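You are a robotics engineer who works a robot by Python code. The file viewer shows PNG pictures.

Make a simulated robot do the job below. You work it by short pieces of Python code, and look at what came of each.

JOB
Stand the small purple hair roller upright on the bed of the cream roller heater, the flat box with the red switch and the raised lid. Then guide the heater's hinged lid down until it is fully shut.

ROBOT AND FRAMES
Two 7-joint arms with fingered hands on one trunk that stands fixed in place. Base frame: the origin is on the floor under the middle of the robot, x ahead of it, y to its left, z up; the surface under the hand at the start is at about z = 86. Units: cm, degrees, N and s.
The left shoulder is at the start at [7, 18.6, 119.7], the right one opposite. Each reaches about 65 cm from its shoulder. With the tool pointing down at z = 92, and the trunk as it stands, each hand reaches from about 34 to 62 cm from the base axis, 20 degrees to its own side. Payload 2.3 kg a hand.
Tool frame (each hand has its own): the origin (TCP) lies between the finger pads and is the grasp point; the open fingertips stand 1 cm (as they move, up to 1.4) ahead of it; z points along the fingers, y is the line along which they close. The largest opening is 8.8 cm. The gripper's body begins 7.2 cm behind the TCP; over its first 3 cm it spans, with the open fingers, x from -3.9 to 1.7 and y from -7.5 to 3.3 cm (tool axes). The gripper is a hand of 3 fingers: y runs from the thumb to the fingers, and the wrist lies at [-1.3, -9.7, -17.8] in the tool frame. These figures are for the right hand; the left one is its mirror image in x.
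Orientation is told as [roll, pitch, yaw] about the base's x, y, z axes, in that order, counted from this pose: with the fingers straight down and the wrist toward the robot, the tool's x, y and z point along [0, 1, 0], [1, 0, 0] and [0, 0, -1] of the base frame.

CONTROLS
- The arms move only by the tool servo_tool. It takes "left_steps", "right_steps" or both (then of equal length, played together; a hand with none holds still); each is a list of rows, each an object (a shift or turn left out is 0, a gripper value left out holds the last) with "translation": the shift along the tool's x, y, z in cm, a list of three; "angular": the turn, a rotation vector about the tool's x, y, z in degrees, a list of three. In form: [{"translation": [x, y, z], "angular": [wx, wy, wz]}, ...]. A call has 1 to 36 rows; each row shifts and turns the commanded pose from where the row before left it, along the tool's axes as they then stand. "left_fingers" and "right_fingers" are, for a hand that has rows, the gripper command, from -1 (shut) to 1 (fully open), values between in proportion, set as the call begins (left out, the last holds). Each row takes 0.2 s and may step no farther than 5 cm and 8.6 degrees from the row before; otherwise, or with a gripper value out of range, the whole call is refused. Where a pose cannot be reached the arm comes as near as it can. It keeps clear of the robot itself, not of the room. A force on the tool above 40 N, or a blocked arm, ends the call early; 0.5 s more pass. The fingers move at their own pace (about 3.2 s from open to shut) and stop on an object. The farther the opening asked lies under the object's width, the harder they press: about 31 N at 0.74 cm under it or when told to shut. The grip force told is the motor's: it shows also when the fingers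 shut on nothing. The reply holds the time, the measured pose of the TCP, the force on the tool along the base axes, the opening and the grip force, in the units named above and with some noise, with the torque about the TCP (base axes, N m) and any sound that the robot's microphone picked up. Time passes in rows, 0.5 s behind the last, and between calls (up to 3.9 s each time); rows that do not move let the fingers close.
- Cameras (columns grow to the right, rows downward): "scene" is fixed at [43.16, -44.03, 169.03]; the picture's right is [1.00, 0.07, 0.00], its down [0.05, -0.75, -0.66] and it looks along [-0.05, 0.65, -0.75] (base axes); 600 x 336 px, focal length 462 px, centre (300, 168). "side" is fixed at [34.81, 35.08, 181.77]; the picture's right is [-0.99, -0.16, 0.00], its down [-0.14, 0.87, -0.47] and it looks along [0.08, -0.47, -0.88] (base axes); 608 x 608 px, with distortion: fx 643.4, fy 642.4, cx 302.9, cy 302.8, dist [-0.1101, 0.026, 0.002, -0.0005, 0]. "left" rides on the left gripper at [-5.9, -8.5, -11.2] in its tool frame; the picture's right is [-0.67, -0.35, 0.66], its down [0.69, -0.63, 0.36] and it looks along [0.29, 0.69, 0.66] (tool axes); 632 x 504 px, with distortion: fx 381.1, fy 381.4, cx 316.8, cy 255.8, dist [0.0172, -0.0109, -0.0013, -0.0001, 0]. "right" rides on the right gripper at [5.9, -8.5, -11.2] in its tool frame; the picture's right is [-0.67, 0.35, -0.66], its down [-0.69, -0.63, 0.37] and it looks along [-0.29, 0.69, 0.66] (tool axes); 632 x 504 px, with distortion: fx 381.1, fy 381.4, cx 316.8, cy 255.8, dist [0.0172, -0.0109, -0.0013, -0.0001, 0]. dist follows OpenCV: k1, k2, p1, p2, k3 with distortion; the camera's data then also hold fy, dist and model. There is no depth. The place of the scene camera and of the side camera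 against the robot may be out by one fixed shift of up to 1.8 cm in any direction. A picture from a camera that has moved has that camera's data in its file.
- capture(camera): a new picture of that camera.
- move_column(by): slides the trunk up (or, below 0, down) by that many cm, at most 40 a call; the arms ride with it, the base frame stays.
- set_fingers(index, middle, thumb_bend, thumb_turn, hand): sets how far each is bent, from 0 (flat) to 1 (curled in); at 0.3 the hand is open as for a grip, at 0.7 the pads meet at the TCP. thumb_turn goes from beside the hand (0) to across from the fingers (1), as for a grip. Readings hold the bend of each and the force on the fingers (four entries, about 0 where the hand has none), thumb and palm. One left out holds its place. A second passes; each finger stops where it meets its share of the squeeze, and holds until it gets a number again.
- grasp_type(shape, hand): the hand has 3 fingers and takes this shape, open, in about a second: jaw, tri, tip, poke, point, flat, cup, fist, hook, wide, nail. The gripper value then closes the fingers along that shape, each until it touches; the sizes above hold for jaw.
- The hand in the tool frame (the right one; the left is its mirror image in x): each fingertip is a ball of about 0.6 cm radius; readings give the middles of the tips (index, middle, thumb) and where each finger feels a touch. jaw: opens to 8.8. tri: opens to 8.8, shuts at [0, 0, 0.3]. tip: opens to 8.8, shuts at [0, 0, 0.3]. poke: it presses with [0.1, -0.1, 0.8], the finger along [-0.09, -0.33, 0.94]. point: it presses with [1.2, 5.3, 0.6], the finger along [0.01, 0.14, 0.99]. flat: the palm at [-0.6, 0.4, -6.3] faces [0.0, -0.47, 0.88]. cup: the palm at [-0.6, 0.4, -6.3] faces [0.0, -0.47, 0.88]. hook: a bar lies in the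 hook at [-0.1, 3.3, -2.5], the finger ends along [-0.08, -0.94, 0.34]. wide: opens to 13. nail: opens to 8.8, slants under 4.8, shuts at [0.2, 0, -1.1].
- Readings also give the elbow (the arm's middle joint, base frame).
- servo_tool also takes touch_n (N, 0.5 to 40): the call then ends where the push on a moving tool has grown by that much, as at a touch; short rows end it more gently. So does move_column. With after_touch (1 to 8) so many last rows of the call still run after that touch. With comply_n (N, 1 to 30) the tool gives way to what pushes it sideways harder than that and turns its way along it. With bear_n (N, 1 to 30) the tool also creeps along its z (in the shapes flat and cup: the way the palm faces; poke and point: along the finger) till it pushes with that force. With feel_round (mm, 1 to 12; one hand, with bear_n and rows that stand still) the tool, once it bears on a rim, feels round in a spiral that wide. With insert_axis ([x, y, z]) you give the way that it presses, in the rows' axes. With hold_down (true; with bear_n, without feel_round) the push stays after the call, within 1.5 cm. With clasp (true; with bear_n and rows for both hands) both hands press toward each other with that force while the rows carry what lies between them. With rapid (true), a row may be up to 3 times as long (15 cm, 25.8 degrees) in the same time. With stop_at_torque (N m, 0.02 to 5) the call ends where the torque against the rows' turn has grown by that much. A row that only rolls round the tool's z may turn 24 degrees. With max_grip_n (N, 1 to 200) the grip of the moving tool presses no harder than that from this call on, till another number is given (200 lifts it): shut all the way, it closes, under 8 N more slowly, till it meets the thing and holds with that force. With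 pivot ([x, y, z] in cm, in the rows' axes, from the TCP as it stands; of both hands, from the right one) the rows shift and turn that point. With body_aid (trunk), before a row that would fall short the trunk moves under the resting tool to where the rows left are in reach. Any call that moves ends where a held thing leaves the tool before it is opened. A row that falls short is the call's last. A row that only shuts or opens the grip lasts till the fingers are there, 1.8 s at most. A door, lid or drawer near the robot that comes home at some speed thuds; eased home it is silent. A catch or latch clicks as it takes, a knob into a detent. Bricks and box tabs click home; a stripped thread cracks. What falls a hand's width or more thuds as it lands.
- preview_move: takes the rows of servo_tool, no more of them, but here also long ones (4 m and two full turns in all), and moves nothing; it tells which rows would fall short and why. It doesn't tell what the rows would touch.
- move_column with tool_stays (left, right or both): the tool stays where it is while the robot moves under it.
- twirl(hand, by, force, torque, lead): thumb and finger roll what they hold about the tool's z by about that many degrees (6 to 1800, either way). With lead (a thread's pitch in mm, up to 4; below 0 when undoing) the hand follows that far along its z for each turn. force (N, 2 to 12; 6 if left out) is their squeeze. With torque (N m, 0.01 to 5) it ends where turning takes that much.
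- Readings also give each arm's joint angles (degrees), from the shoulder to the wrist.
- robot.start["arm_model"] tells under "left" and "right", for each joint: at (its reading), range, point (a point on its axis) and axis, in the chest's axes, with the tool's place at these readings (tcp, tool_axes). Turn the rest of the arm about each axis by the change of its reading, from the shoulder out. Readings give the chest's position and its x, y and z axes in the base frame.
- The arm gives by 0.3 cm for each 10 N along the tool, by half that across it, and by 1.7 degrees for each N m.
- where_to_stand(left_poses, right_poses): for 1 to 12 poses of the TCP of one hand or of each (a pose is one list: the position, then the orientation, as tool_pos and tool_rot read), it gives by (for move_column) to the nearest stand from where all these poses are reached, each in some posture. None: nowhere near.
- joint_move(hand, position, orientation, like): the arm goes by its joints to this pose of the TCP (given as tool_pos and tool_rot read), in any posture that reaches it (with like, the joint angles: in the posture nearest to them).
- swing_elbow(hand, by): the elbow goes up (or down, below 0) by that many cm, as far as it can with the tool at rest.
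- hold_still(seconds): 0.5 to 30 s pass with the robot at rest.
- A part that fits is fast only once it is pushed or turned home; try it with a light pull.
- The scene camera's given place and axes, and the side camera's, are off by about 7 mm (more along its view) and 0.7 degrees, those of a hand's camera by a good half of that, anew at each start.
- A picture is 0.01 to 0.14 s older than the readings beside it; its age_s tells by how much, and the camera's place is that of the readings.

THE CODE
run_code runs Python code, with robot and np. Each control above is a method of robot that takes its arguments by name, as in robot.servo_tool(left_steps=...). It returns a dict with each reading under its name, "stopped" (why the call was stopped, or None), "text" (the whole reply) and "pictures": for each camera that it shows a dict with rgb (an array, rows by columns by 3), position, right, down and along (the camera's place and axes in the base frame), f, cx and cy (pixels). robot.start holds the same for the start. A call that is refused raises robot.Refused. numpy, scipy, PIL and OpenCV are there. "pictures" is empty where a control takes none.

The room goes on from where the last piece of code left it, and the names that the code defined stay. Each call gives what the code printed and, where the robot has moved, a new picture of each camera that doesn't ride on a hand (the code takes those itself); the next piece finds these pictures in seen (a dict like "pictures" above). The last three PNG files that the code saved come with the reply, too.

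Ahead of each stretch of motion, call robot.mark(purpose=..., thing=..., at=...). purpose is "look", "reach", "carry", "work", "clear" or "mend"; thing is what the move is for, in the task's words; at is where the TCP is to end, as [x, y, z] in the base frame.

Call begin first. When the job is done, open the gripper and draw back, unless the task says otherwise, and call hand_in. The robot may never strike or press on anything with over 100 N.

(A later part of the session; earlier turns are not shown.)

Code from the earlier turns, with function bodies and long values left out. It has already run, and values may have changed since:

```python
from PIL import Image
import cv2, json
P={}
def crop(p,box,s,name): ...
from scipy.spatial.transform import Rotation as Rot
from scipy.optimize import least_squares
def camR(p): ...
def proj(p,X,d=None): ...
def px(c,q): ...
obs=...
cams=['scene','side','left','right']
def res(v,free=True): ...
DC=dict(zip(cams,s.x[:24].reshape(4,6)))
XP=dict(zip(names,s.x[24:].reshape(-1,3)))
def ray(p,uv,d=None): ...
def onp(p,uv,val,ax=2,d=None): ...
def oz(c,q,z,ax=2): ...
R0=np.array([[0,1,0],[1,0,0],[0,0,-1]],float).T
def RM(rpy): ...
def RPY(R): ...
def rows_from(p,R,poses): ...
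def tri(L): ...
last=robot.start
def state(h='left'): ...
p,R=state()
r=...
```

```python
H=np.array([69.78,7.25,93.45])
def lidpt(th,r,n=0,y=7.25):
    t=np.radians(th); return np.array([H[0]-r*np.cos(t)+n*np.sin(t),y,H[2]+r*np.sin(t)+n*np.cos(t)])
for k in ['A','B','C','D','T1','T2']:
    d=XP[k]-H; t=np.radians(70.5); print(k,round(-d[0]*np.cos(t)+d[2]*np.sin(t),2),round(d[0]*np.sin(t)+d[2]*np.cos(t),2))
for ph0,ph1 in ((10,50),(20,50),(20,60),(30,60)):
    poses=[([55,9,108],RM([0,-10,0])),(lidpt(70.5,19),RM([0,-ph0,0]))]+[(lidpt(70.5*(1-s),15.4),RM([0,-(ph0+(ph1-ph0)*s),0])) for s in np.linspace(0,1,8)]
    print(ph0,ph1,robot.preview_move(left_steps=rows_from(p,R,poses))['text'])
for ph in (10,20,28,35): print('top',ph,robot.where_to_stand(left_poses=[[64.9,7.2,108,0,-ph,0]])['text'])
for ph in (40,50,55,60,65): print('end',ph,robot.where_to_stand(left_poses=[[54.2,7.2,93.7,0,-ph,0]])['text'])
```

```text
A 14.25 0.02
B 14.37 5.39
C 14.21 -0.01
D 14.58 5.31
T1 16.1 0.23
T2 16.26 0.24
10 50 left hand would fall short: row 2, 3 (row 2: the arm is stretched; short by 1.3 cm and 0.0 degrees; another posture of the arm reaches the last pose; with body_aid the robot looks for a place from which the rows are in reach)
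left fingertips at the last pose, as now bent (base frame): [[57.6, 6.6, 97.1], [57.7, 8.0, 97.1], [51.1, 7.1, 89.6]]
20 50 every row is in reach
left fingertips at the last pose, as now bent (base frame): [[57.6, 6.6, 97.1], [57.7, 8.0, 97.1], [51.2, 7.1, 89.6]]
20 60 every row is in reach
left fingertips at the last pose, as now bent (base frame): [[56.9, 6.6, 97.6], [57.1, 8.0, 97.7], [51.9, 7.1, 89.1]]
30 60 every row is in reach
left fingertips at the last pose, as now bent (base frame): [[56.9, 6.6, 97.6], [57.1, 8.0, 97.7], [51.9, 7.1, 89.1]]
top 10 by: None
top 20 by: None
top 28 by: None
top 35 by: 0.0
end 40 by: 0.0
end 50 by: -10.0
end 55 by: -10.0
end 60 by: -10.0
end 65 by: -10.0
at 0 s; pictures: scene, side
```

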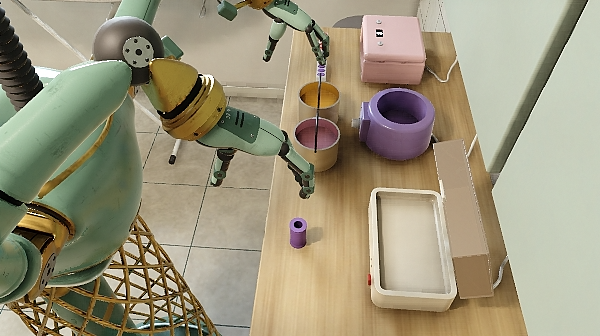

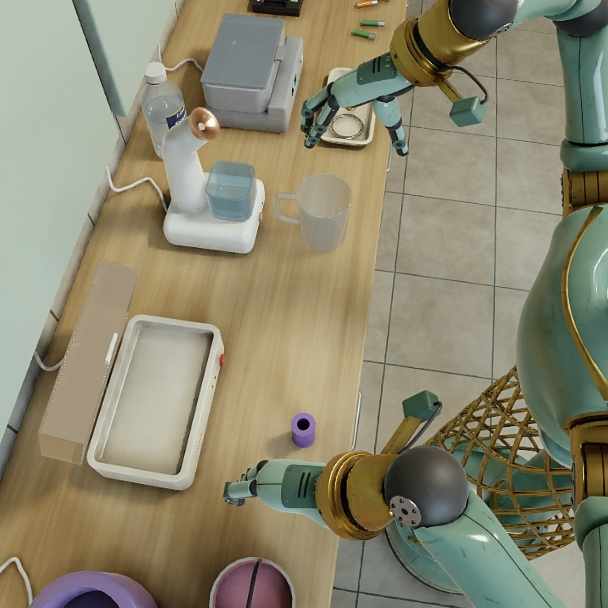

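```python
from scipy.interpolate import PchipInterpolator
from scipy.spatial.transform import Slerp
def path(p,R,wps,step=2.5,astep=6,ease=True):
    pts=[np.array(p,float)]+[np.array(w[0],float) for w in wps]; Rs=[R]+[w[1] for w in wps]
    d=[max(np.linalg.norm(pts[i+1]-pts[i])/step,np.degrees(Rot.from_matrix(Rs[i].T@Rs[i+1]).magnitude())/astep,1e-3) for i in range(len(wps))]
    t=np.r_[0,np.cumsum(d)]; f=PchipInterpolator(t,np.array(pts)); sl=Slerp(t,Rot.from_matrix(Rs))
    n=int(np.ceil(t[-1]*(1.25 if ease else 1))); u=np.arange(1,n+1)/n
    if ease: u=0.5*u+0.5*(3*u**2-2*u**3)
    u=np.minimum(u*t[-1],t[-1])
    return [(f(a),sl(a).as_matrix()) for a in u]
def show(r):
    print({k:r[k] for k in r if k.startswith('left') or k in('stopped','time_s','chest position') or 'sound' in k})
def go(wps,step=2.5,astep=6,ease=True,**kw):
    global last
    p,R=state(); last=robot.servo_tool(left_steps=rows_from(p,R,path(p,R,wps,step,astep,ease)),**kw); show(last); return last
def gv(w): return w/4.4-1
def cap(c): return robot.capture(camera=c)['pictures'][c]
RG=RM([0,-6,0])
robot.mark(purpose='reach',thing='small purple hair roller',at=[40.1,8.5,91.3])
go([([39.8,11.5,105],RM([0,-5,0])),([40.1,8.5,97.5],RG)],step=3,left_fingers=gv(6.6))
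print(last['text'])
L1=cap('left')
def overlay(p,pts,name,d=None,s=2,box=None):
    box=box or (0,0,p['rgb'].shape[1],p['rgb'].shape[0])
    im=Image.fromarray(p['rgb']).crop(box); im=np.array(im.resize((im.width*s,im.height*s),Image.BICUBIC))
    if len(pts):
      for u in proj(p,pts,d): cv2.circle(im,(int((u[0]-box[0])*s),int((u[1]-box[1])*s)),2,(255,0,0),-1)
    Image.fromarray(im).save(name)
def circ(c,r,n=24): return [np.array(c)+[r*np.cos(a),r*np.sin(a),0] for a in np.linspace(0,2*np.pi,n,endpoint=False)]
def tips(): p,R=state(); return [p+R@np.array(t) for t in last['left_fingertips']]
overlay(L1,circ([40.12,8.5,93.32],1.75)+circ([40.12,8.5,87],1.75)+tips(),'a.png',DC['left'])
```

```text
{'stopped': None, 'time_s': 3.4, 'left_tool_pos': [40.24, 8.53, 97.74], 'left_tool_rot': [0.3, -5.7, 0.0], 'left_force': [0.4, 0.6, -0.1], 'left_moment': [-0.01, 0.03, 0.02], 'left_gripper_width': 6.89, 'left_finger_force': 0.2, 'left_shape': 'jaw', 'left_bend': [0.4, 0.4, 0.38, 0.99], 'left_finger forces': [0.0, 0.0, 0.1, 0.0, 0.0, 0.1], 'left_fingertips': [[-0.52, 3.85, 0.4], [0.91, 3.93, 0.35], [-0.02, -3.88, 0.29]], 'left_joint angles': [114.6, 24.8, 48.6, 127.3, 43.2, 66.3, -60.7], 'left_elbow': [27.28, 26.43, 127.23], "left joints allow a turn about the tool's z of": [220.0, -290.0], 'chest position': [0.42, -0.07, 119.7]}
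time_s: 3.4
left_tool_pos: [40.24, 8.53, 97.74]
left_tool_rot: [0.3, -5.7, 0.0]
left_force: [0.4, 0.6, -0.1]
left_moment: [-0.01, 0.03, 0.02]
left_gripper_width: 6.89
left_finger_force: 0.2
left_shape: jaw
left_bend: [0.4, 0.4, 0.38, 0.99]
left_finger forces: [0.0, 0.0, 0.1, 0.0, 0.0, 0.1]
left_fingertips: [[-0.52, 3.85, 0.4], [0.91, 3.93, 0.35], [-0.02, -3.88, 0.29]]
left_joint angles: [114.6, 24.8, 48.6, 127.3, 43.2, 66.3, -60.7]
left_elbow: [27.28, 26.43, 127.23]
right_tool_pos: [37.51, -11.68, 129.79]
right_tool_rot: [0.0, 0.3, 0.1]
right_force: [0.5, 0.0, -0.3]
right_moment: [0.0, 0.02, 0.0]
right_gripper_width: 8.8
right_finger_force: 0.0
right_shape: jaw
right_bend: [0.3, 0.3, 0.3, 0.97]
right_finger forces: [0.1, 0.0, 0.1, 0.1, 0.0, 0.1]
right_fingertips: [[0.45, 4.91, 0.21], [-0.97, 4.96, 0.27], [-0.05, -5.0, 0.12]]
right_joint angles: [160.7, 29.3, 64.9, 87.5, 119.3, 85.1, -129.6]
right_elbow: [15.01, -28.28, 139.07]
left joints allow a turn about the tool's z of: [220.0, -290.0]
trunk travel left (down, up): [-75.5, 8.5]
chest position: [0.42, -0.07, 119.7]
chest axes: [[1.0, 0.0, -0.0043], [0.0, 1.0, 0.0003], [0.0043, -0.0003, 1.0]]
at 3 s; pictures: scene, side, a.png
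```

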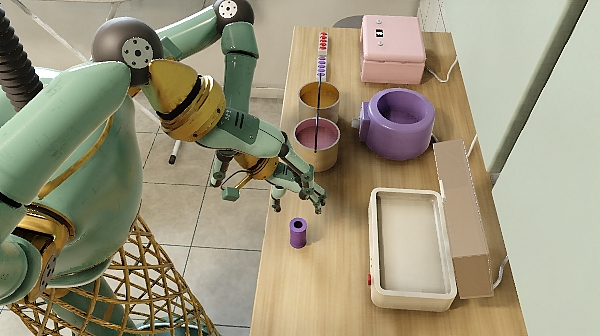

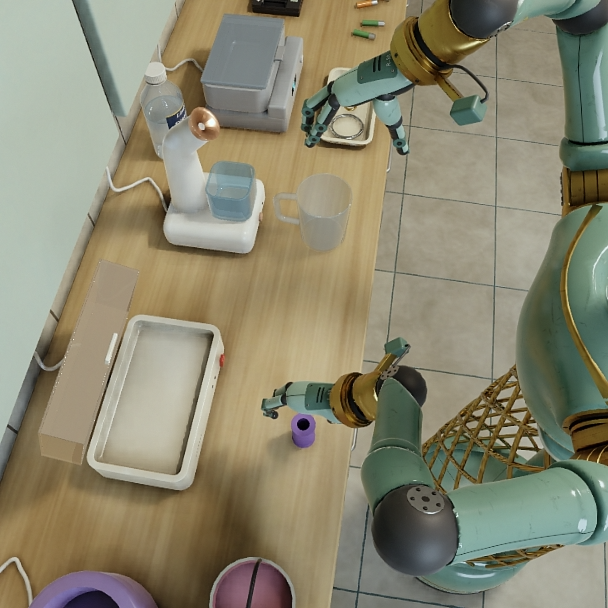

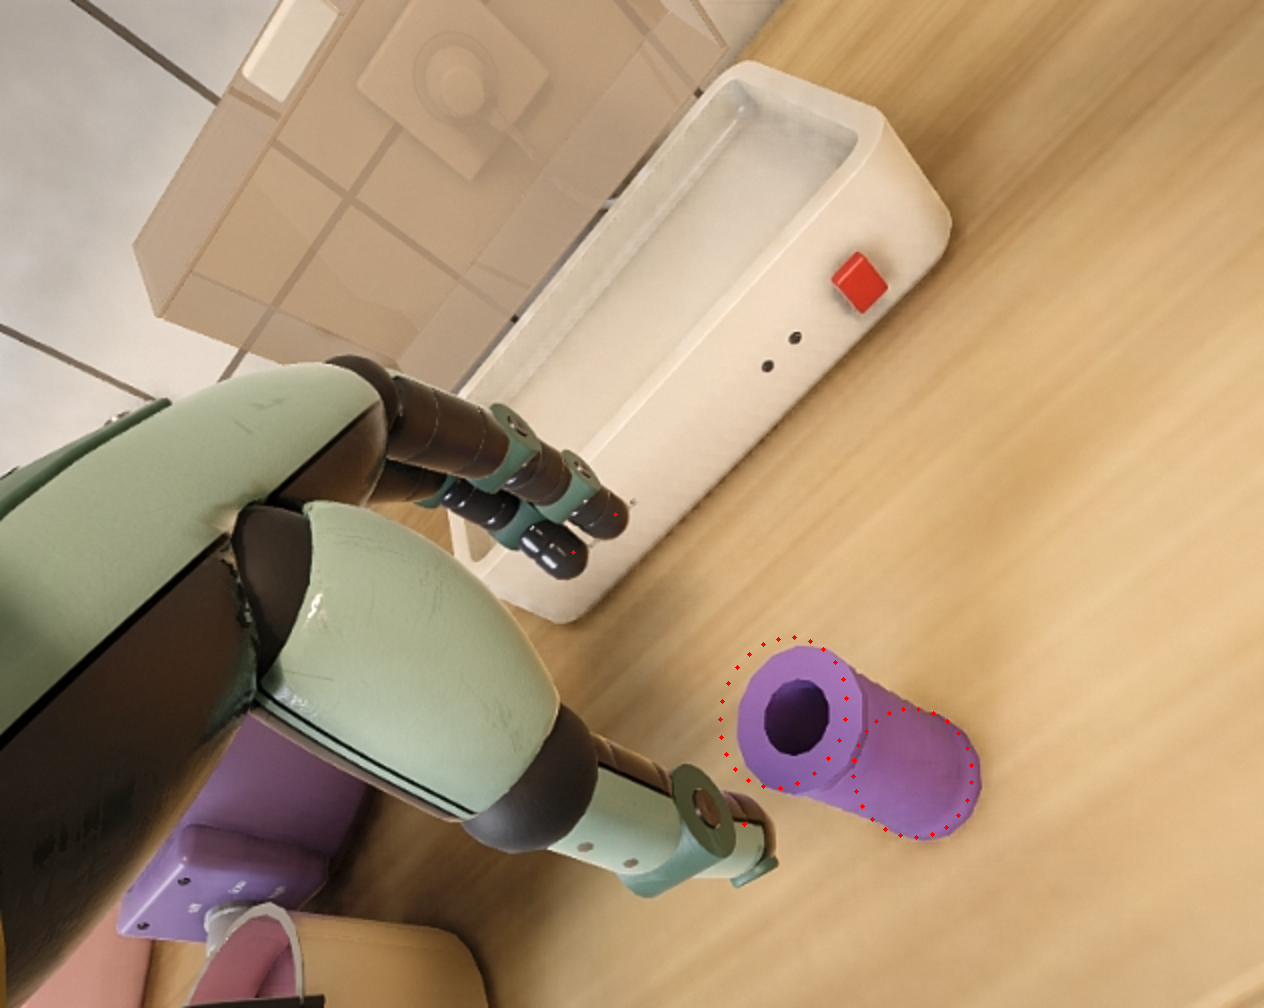

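```python
p0,Rs0=np.array(robot.start['left_tool_pos']),RM(robot.start['left_tool_rot'])
Ct=np.array([[-0.67,-0.35,0.66],[0.69,-0.63,0.36],[0.29,0.69,0.66]])
print((camR(P['left'])@Rs0).round(3), (Rs0.T@(P['left']['position']-p0)).round(2))
p,R=state(); print((camR(L1)@R).round(3), (R.T@(L1['position']-p)).round(2))
Ct=camR(P['left'])@Rs0; U,_,Vt=np.linalg.svd(Ct); Ct=U@Vt; ct=np.array([-5.88,-8.46,-11.23])
def toolfromcam(pic): R=camR(pic).T@Ct; return np.array(pic['position'])-R@ct,R
pp,RR=toolfromcam(L1); print(pp,RPY(RR))
crop(L1,(230,220,510,450),4,'a.png'); crop(L1,(50,0,480,220),3,'b.png')
```

```text
[[-0.67  -0.349  0.655]
 [ 0.685 -0.63   0.365]
 [ 0.285  0.694  0.662]] [ -5.9   -8.41 -11.25]
[[-0.671 -0.347  0.655]
 [ 0.684 -0.63   0.367]
 [ 0.285  0.694  0.661]] [ -6.01  -8.59 -11.03]
[40.1391992   8.40072419 97.53678162] [ 0.24504668 -5.79118667  0.0744073 ]
at 3 s; pictures: a.png, b.png
```

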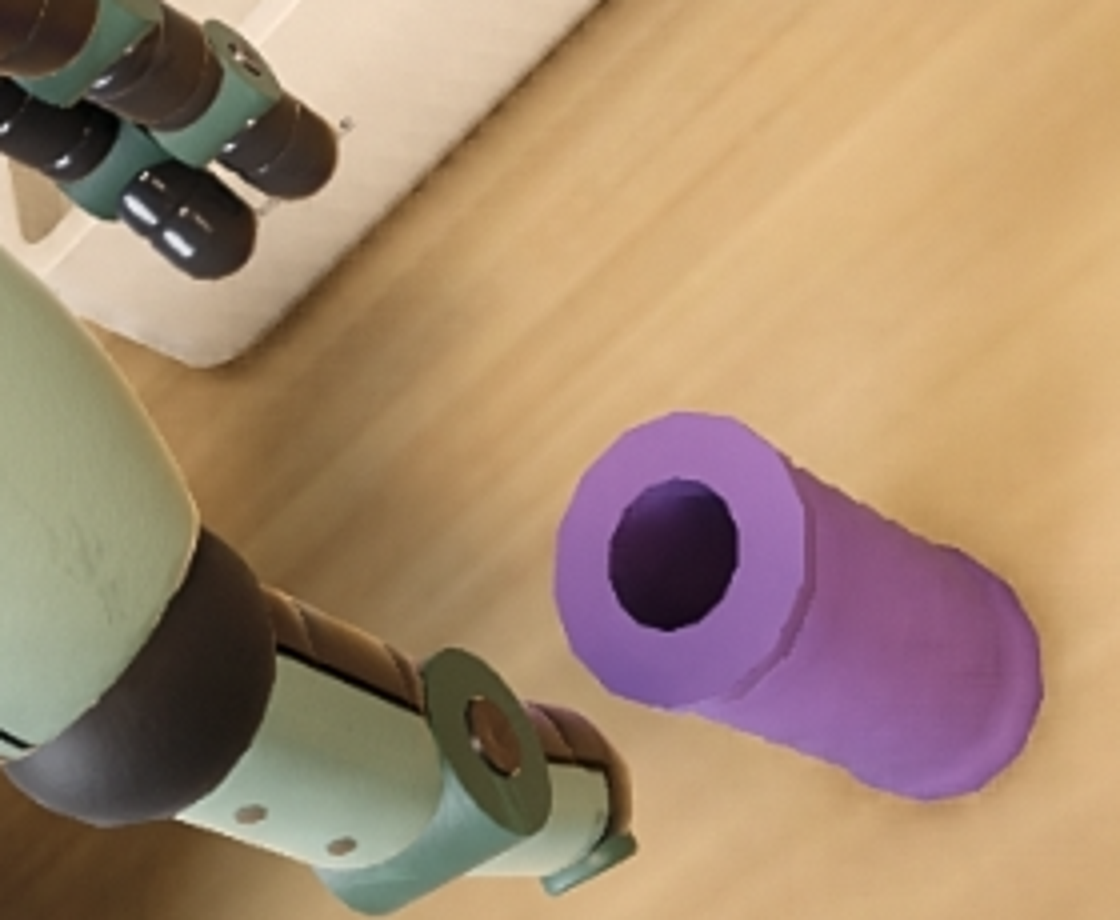

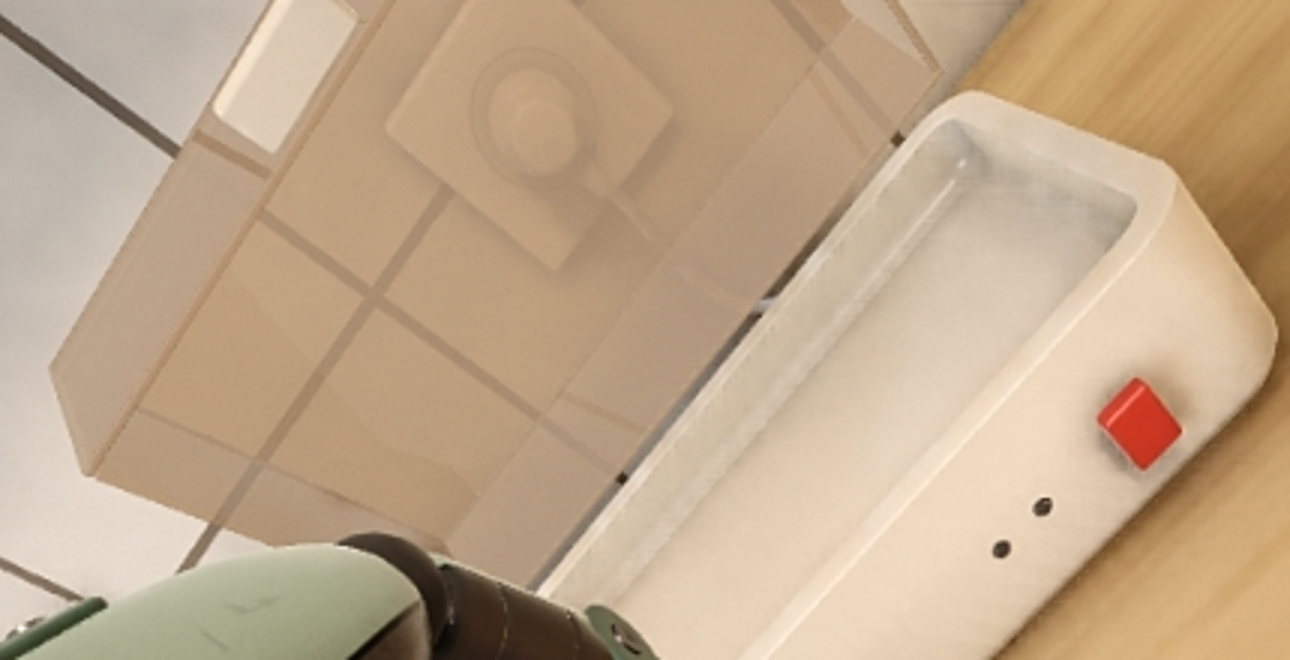

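```python
OB=[]  # name, cam, pic, uv, sigma
for n in obs:
    for c,q in obs[n].items(): OB.append((n,c,P[c],px(c,q),0.6))
a=lambda q:np.array([230+q[0]/4,220+q[1]/4]); b=lambda q:np.array([50+q[0]/3,q[1]/3])
OB+=[('Rt','left',L1,a((673,555)),1.0),('A','left',L1,b((90,476)),1),('B','left',L1,b((48,369)),1),('E','left',L1,b((942,71)),1),('T1','left',L1,b((212,109)),1.2),('L1','left',L1,b((1043,506)),.8),('L2','left',L1,b((1001,549)),.8)]
KN={}
KN['i1']=pp+RR@np.array([-0.52,3.75,0.4]); KN['m1']=pp+RR@np.array([0.91,3.82,0.36])
OB+=[('i1','left',L1,a((288,147)),2),('m1','left',L1,a((207,226)),2)]
def bundle():
    global DC,XP
    names=sorted({o[0] for o in OB}-set(KN))
    def res(v):
        D=v[:24].reshape(4,6); X=dict(zip(names,v[24:].reshape(-1,3))); X.update(KN); out=[]
        for n,c,pic,uv,sg in OB: out+=list((proj(pic,X[n],D[cams.index(c)])[0]-uv)/sg)
        sg=np.array([[1,1,1.2,.5,.5,.5]]*2+[[.25,.25,.3,.3,.3,.3]]*2)
        return np.r_[out,(D/sg).ravel()]
    s=least_squares(res,np.r_[np.zeros(24),np.concatenate([XP.get(n,[62,7,100]) for n in names])],loss='soft_l1')
    DC=dict(zip(cams,s.x[:24].reshape(4,6))); XP=dict(zip(names,s.x[24:].reshape(-1,3)))
    print(s.cost); 
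    for n in names: print(n,XP[n].round(2))
    print({k:v.round(2) for k,v in DC.items()})
    print([(o[0],o[1],(r*o[4]).round(1)) for o,r in zip(OB,s.fun[:2*len(OB)].reshape(-1,2)) if np.abs(r).max()>1.5])
bundle()
overlay(L1,circ(XP['Rt'],1.75)+circ(XP['Rt']-[0,0,6.33],1.75)+list(KN.values()),'a.png',DC['left'],4,(230,220,510,450))
```

```text
18.913433107168437
A [ 65.52  19.33 105.77]
B [ 70.57  19.33 107.79]
C [ 65.39  -5.46 105.8 ]
D [ 70.37  -5.46 107.89]
E [70.33 -5.46 91.96]
F [70.32 19.36 92.13]
L1 [55.06  2.05 88.48]
L2 [55.09  3.55 88.48]
Rt [40.12  8.36 92.04]
T1 [ 65.04   8.91 107.66]
T2 [ 64.98   5.15 107.81]
{'scene': array([ 0.43, -0.47, -0.64, -0.  , -0.38, -0.01]), 'side': array([-0.31,  0.18, -0.49,  0.35,  0.42, -0.19]), 'left': array([ 0.39,  0.12, -0.08,  0.15, -0.04, -0.35]), 'right': array([-0.08,  0.35,  0.88,  0.53,  0.11,  0.29])}
[('C', 'scene', array([-1. ,  0.4])), ('D', 'scene', array([ 0.1, -1. ])), ('D', 'right', array([-0.1,  1.4])), ('T1', 'side', array([-0.1, -1.2]))]
at 3 s; pictures: a.png
```

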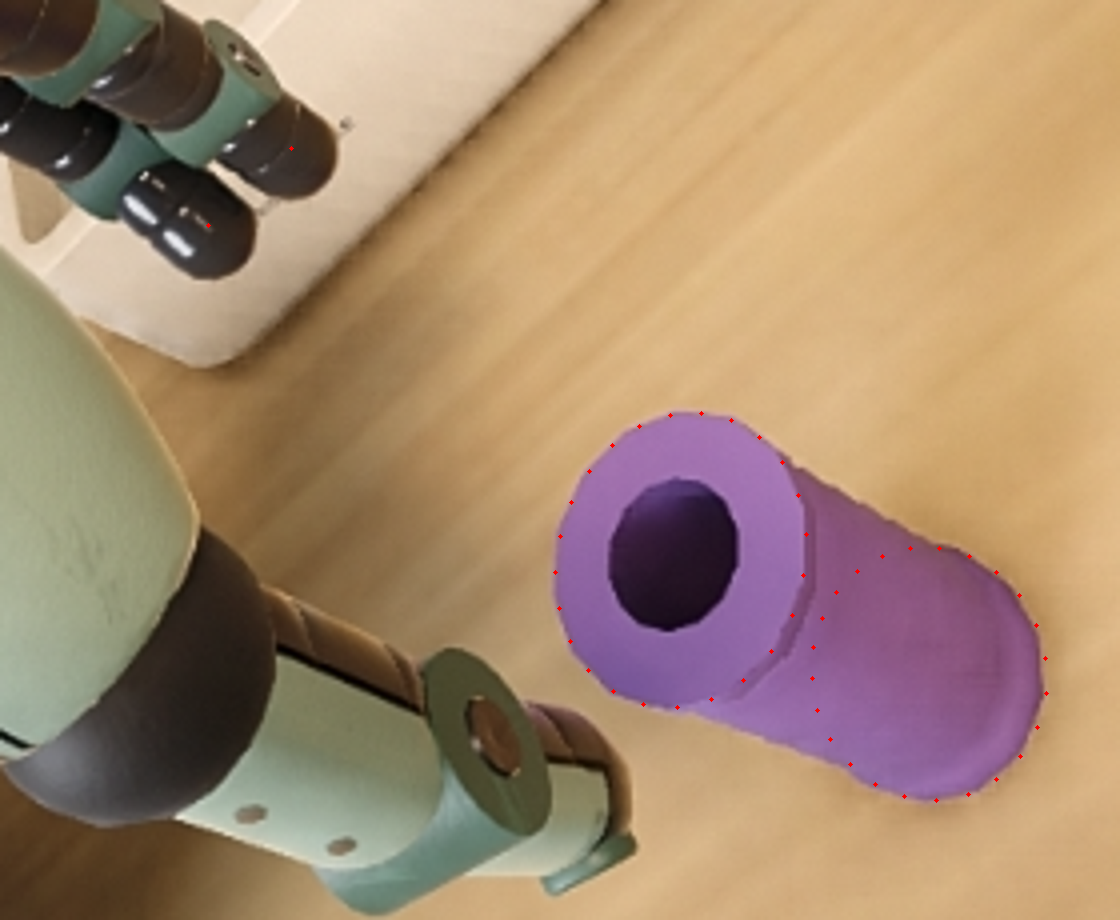

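```python
def state(h='left'):
    L=[toolfromcam(cap('left')) for _ in range(3)]
    return np.mean([l[0] for l in L],0),Rot.from_matrix([l[1] for l in L]).mean().as_matrix()
robot.mark(purpose='reach',thing='small purple hair roller',at=[40.1,8.25,90.3])
go([([40.1,8.25,90.3],RG)],step=1.6)
last=robot.servo_tool(left_steps=[{}]*3,left_fingers=-1,max_grip_n=8); show(last)
L2=cap('left')
overlay(L2,circ(XP['Rt'],1.75)+circ(XP['Rt']-[0,0,6.33],1.75),'a.png',DC['left'])
```

```text
{'stopped': None, 'time_s': 5.2, 'left_tool_pos': [40.12, 8.16, 90.29], 'left_tool_rot': [-0.1, -6.1, 0.0], 'left_force': [0.3, -0.4, 0.2], 'left_moment': [-0.02, 0.0, 0.0], 'left_gripper_width': 6.89, 'left_finger_force': 0.1, 'left_shape': 'jaw', 'left_bend': [0.4, 0.4, 0.38, 0.99], 'left_finger forces': [0.0, 0.0, 0.0, 0.1, 0.0, 0.0], 'left_fingertips': [[-0.52, 3.85, 0.4], [0.91, 3.93, 0.35], [-0.02, -3.88, 0.29]], 'left_joint angles': [99.4, 20.9, 44.3, 119.8, 28.0, 67.9, -53.2], 'left_elbow': [28.68, 24.93, 121.27], "left joints allow a turn about the tool's z of": [210.0, -300.0], 'chest position': [0.51, -0.15, 119.35]}
{'stopped': None, 'time_s': 8.0, 'left_tool_pos': [40.11, 8.15, 90.33], 'left_tool_rot': [-0.1, -6.1, -0.1], 'left_force': [0.2, 0.8, -0.1], 'left_mean force': [-0.1, -0.03, 0.08], 'left_moment': [0.01, 0.04, -0.05], 'left_gripper_width': 2.64, 'left_finger_force': 8.2, 'left_shape': 'jaw', 'left_bend': [0.6, 0.6, 0.56, 1.0], 'left_finger forces': [3.9, 3.8, 0.1, 0.0, 7.3, 0.0], 'left_fingertips': [[-0.51, 1.73, 0.23], [0.9, 1.71, 0.3], [-0.17, -2.16, 0.2]], 'left_touch': [[-0.29, 1.38, 0.24], [0.8, 1.37, 0.28], [0.04, -1.79, 0.25]], 'left_joint angles': [99.5, 20.9, 44.3, 119.9, 28.1, 67.9, -53.2], 'left_elbow': [28.68, 24.93, 121.27], "left joints allow a turn about the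 tool's z of": [210.0, -300.0], 'chest position': [0.5, -0.16, 119.36]}
at 8 s; pictures: scene, side, a.png
```

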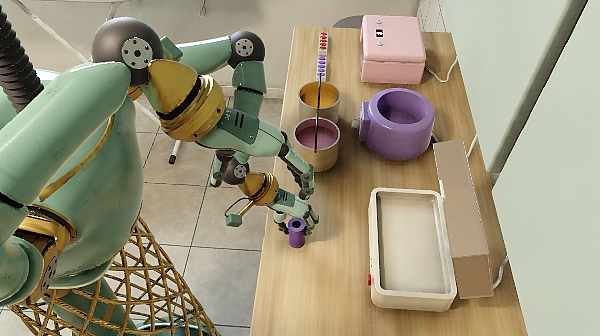

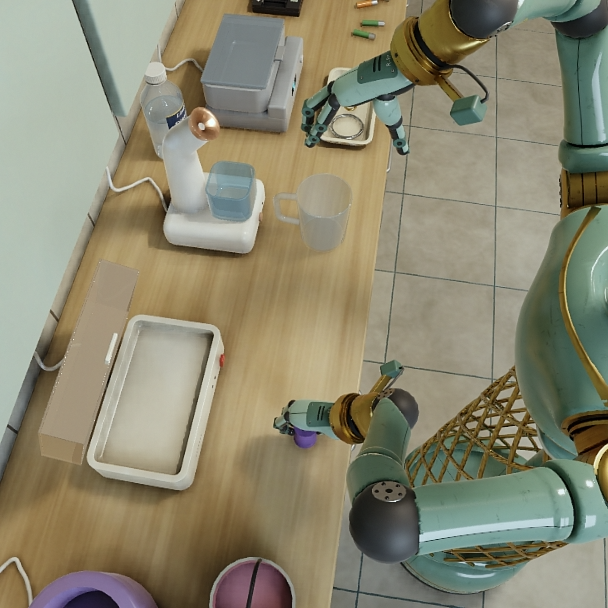

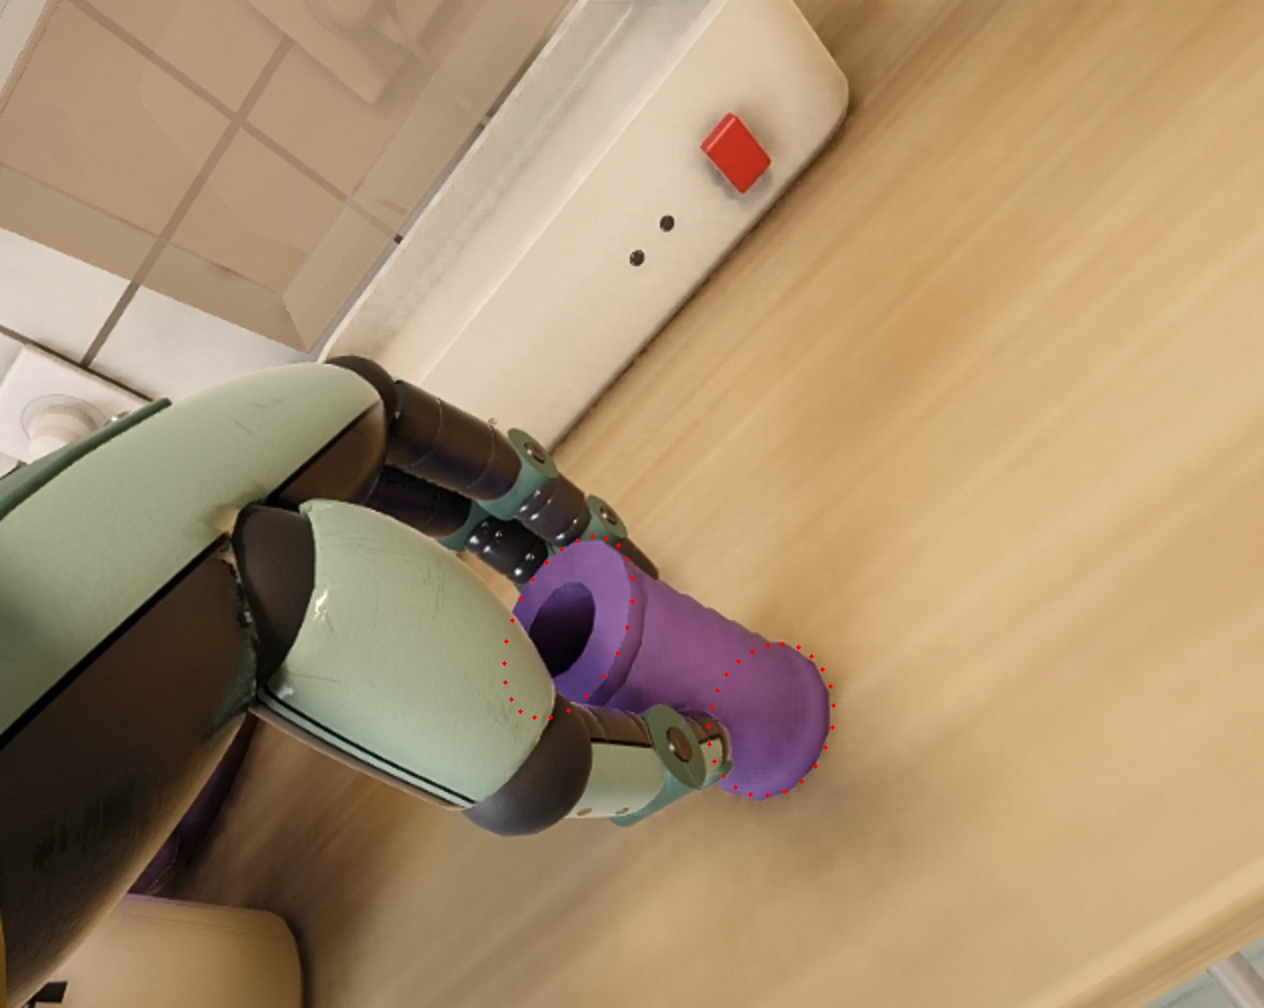

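```python
OB+=[('L1','left',L2,np.array([667,223])/2,.8),('L2','left',L2,np.array([637,258])/2,.8),('F','left',L2,np.array([306,354])/2,1.2)]
robot.mark(purpose='carry',thing='small purple hair roller',at=[60.8,9.0,94.6])
go([([41,8.2,95],RG),([49,8.5,99],RG),([57.5,8.9,98.7],RG),([60.8,9.0,96.5],RG)],step=2.0)
L3=cap('left'); pp,RR=toolfromcam(L3); p2,R2=toolfromcam(L2)
def mv(X): return [pp+RR@R2.T@(x-p2) for x in X]
print(pp,mv([XP['Rt']-[0,0,6.33]]))
overlay(L3,mv(circ(XP['Rt'],1.75)+circ(XP['Rt']-[0,0,6.33],1.75))+[XP[k] for k in 'ABEF'],'a.png',DC['left'])
crop(cap('scene'),(270,120,530,330),4,'b.png')
for z in (89,89.5,90,90.5):
    print('bed corner',z,oz('left',(462,740),z),oz('right',(263,343),z),oz('side',(325,868),z),oz('scene',(813,403),z))
```

```text
{'stopped': None, 'time_s': 12.0, 'left_tool_pos': [61.0, 8.9, 96.33], 'left_tool_rot': [-0.1, -5.9, 0.0], 'left_force': [-0.6, 0.4, -0.7], 'left_moment': [-0.02, -0.04, -0.03], 'left_gripper_width': 2.58, 'left_finger_force': 7.7, 'left_shape': 'jaw', 'left_bend': [0.6, 0.6, 0.56, 1.0], 'left_finger forces': [3.7, 3.4, 0.0, 0.1, 7.0, 0.0], 'left_fingertips': [[-0.51, 1.73, 0.23], [0.9, 1.71, 0.3], [-0.17, -2.16, 0.2]], 'left_touch': [[-0.33, 1.46, 0.33], [0.8, 1.25, 0.3], [0.02, -1.78, 0.3]], 'left_joint angles': [92.9, 3.5, 53.2, 37.9, 88.9, 35.8, -130.8], 'left_elbow': [29.78, 18.35, 119.02], "left joints allow a turn about the tool's z of": [10.0, -20.0], 'chest position': [0.79, -0.11, 119.36]}
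[60.99876361  8.93618225 96.49435774] [array([60.89799658,  9.13419761, 91.94409845])]
bed corner 89 [69.75 17.52 89.  ] [69.5 18.3 89. ] [68.94 17.23 89.  ] [68.92 18.72 89.  ]
bed corner 89.5 [69.28 17.53 89.5 ] [69.11 18.07 89.5 ] [68.75 17.33 89.5 ] [68.77 18.33 89.5 ]
bed corner 90 [68.81 17.54 90.  ] [68.71 17.83 90.  ] [68.57 17.43 90.  ] [68.61 17.94 90.  ]
bed corner 90.5 [68.35 17.55 90.5 ] [68.32 17.59 90.5 ] [68.39 17.53 90.5 ] [68.45 17.55 90.5 ]
at 12 s; pictures: scene, side, a.png, b.png
```

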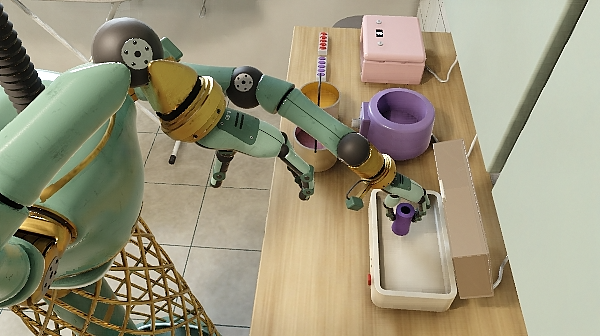

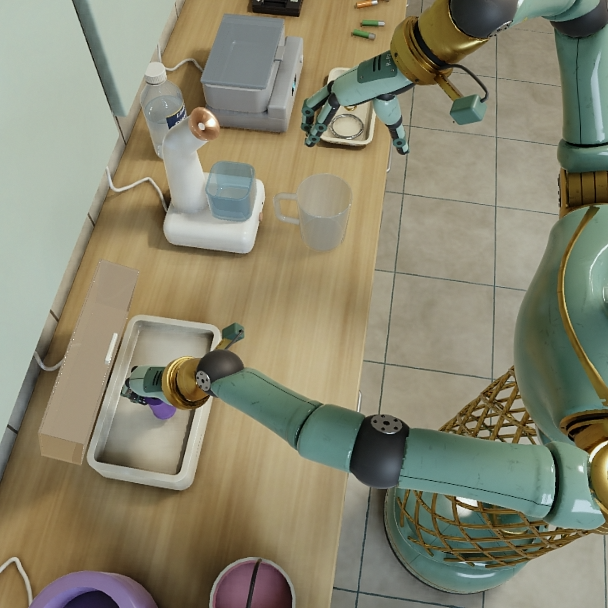

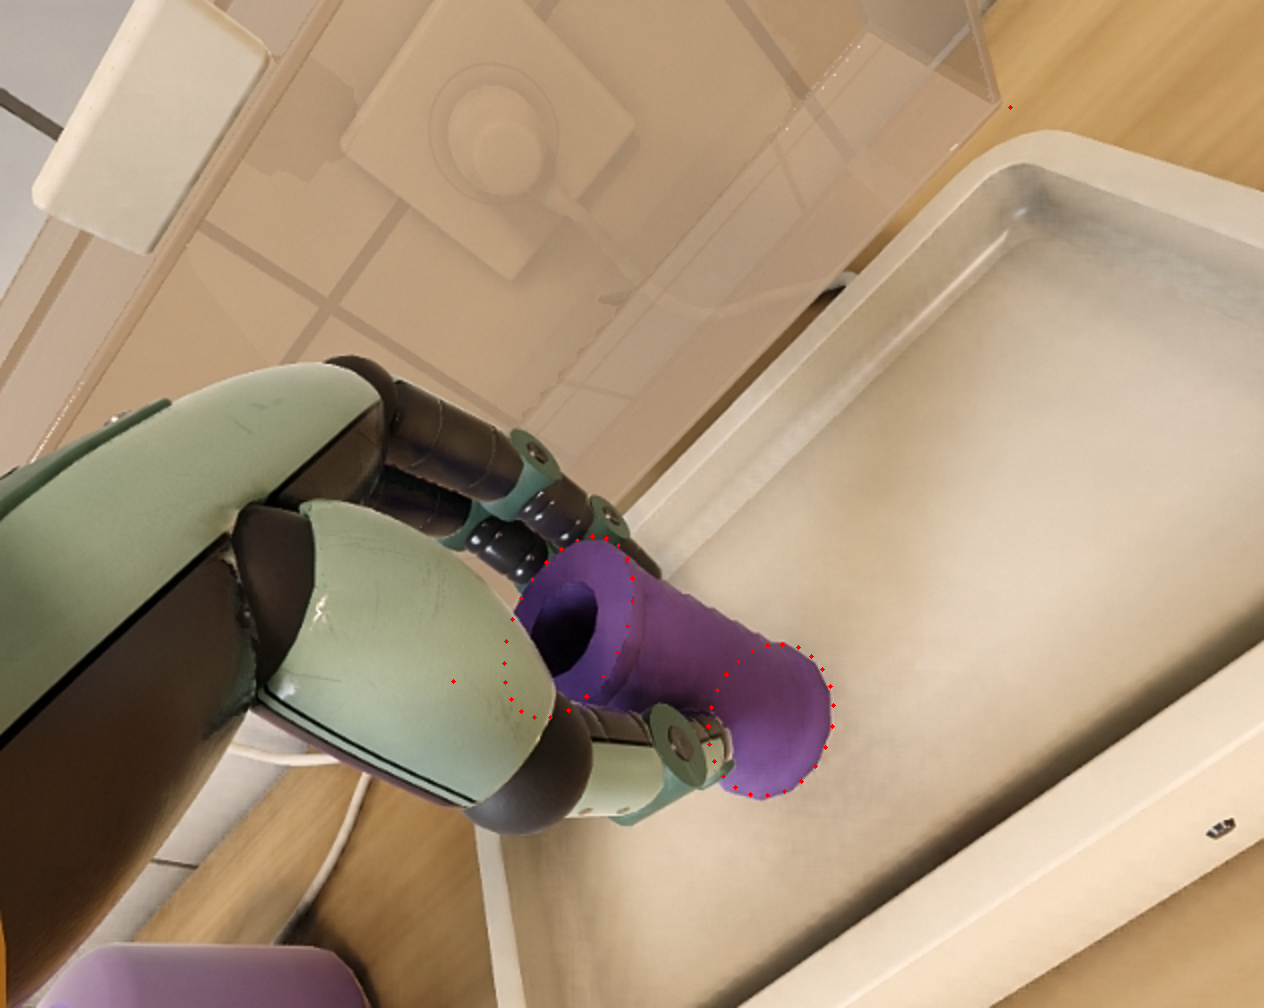

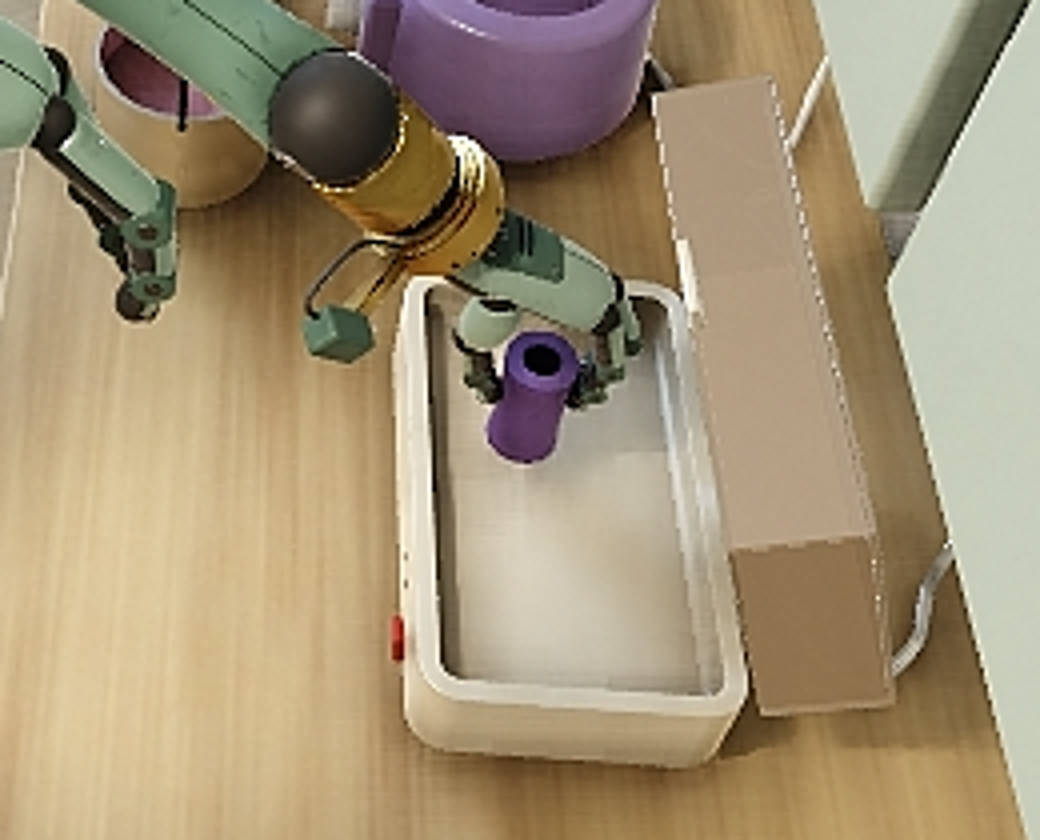

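```python
robot.mark(purpose='carry',thing='small purple hair roller',at=[61.0,8.95,94.4])
go([([61.0,8.95,93.0],RG)],step=0.25,ease=False,touch_n=2.0)
L4=cap('left'); pp,RR=toolfromcam(L4)
print(pp,mv([XP['Rt']-[0,0,6.33]]))
overlay(L4,mv(circ(XP['Rt'],1.75)+circ(XP['Rt']-[0,0,6.33],1.75))+[XP[k] for k in 'ABEF'],'a.png',DC['left'])
crop(L3,(0,0,200,160),6,'b.png')
```

```text
{'stopped': "stopped in row 11 (left hand): the force on the tool changed by as much as was asked; the commanded pose now lies on the row's line, as far along as the tool got", 'time_s': 14.6, 'left_tool_pos': [60.97, 9.05, 94.42], 'left_tool_rot': [-0.1, -6.0, 0.1], 'left_force': [-0.2, 0.5, 1.1], 'left_moment': [-0.01, 0.03, -0.01], 'left_gripper_width': 2.48, 'left_finger_force': 7.3, 'left_shape': 'jaw', 'left_bend': [0.6, 0.59, 0.57, 1.0], 'left_finger forces': [4.4, 3.4, 0.1, 0.0, 7.9, 0.1], 'left_fingertips': [[-0.51, 1.73, 0.23], [0.86, 1.82, 0.36], [-0.17, -2.16, 0.2]], 'left_touch': [[-0.37, 1.42, 0.25], [0.88, 1.39, 0.35], [-0.07, -1.77, 0.29]], 'left_joint angles': [89.2, 2.3, 52.8, 34.6, 88.2, 33.7, -131.1], 'left_elbow': [30.16, 17.56, 117.58], "left joints allow a turn about the tool's z of": [10.0, -10.0], 'chest position': [0.75, -0.12, 119.36]}
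[60.83849595  9.07078637 94.24459213] [array([60.73917217,  9.26644695, 89.69443027])]
at 15 s; pictures: scene, side, a.png, b.png
```

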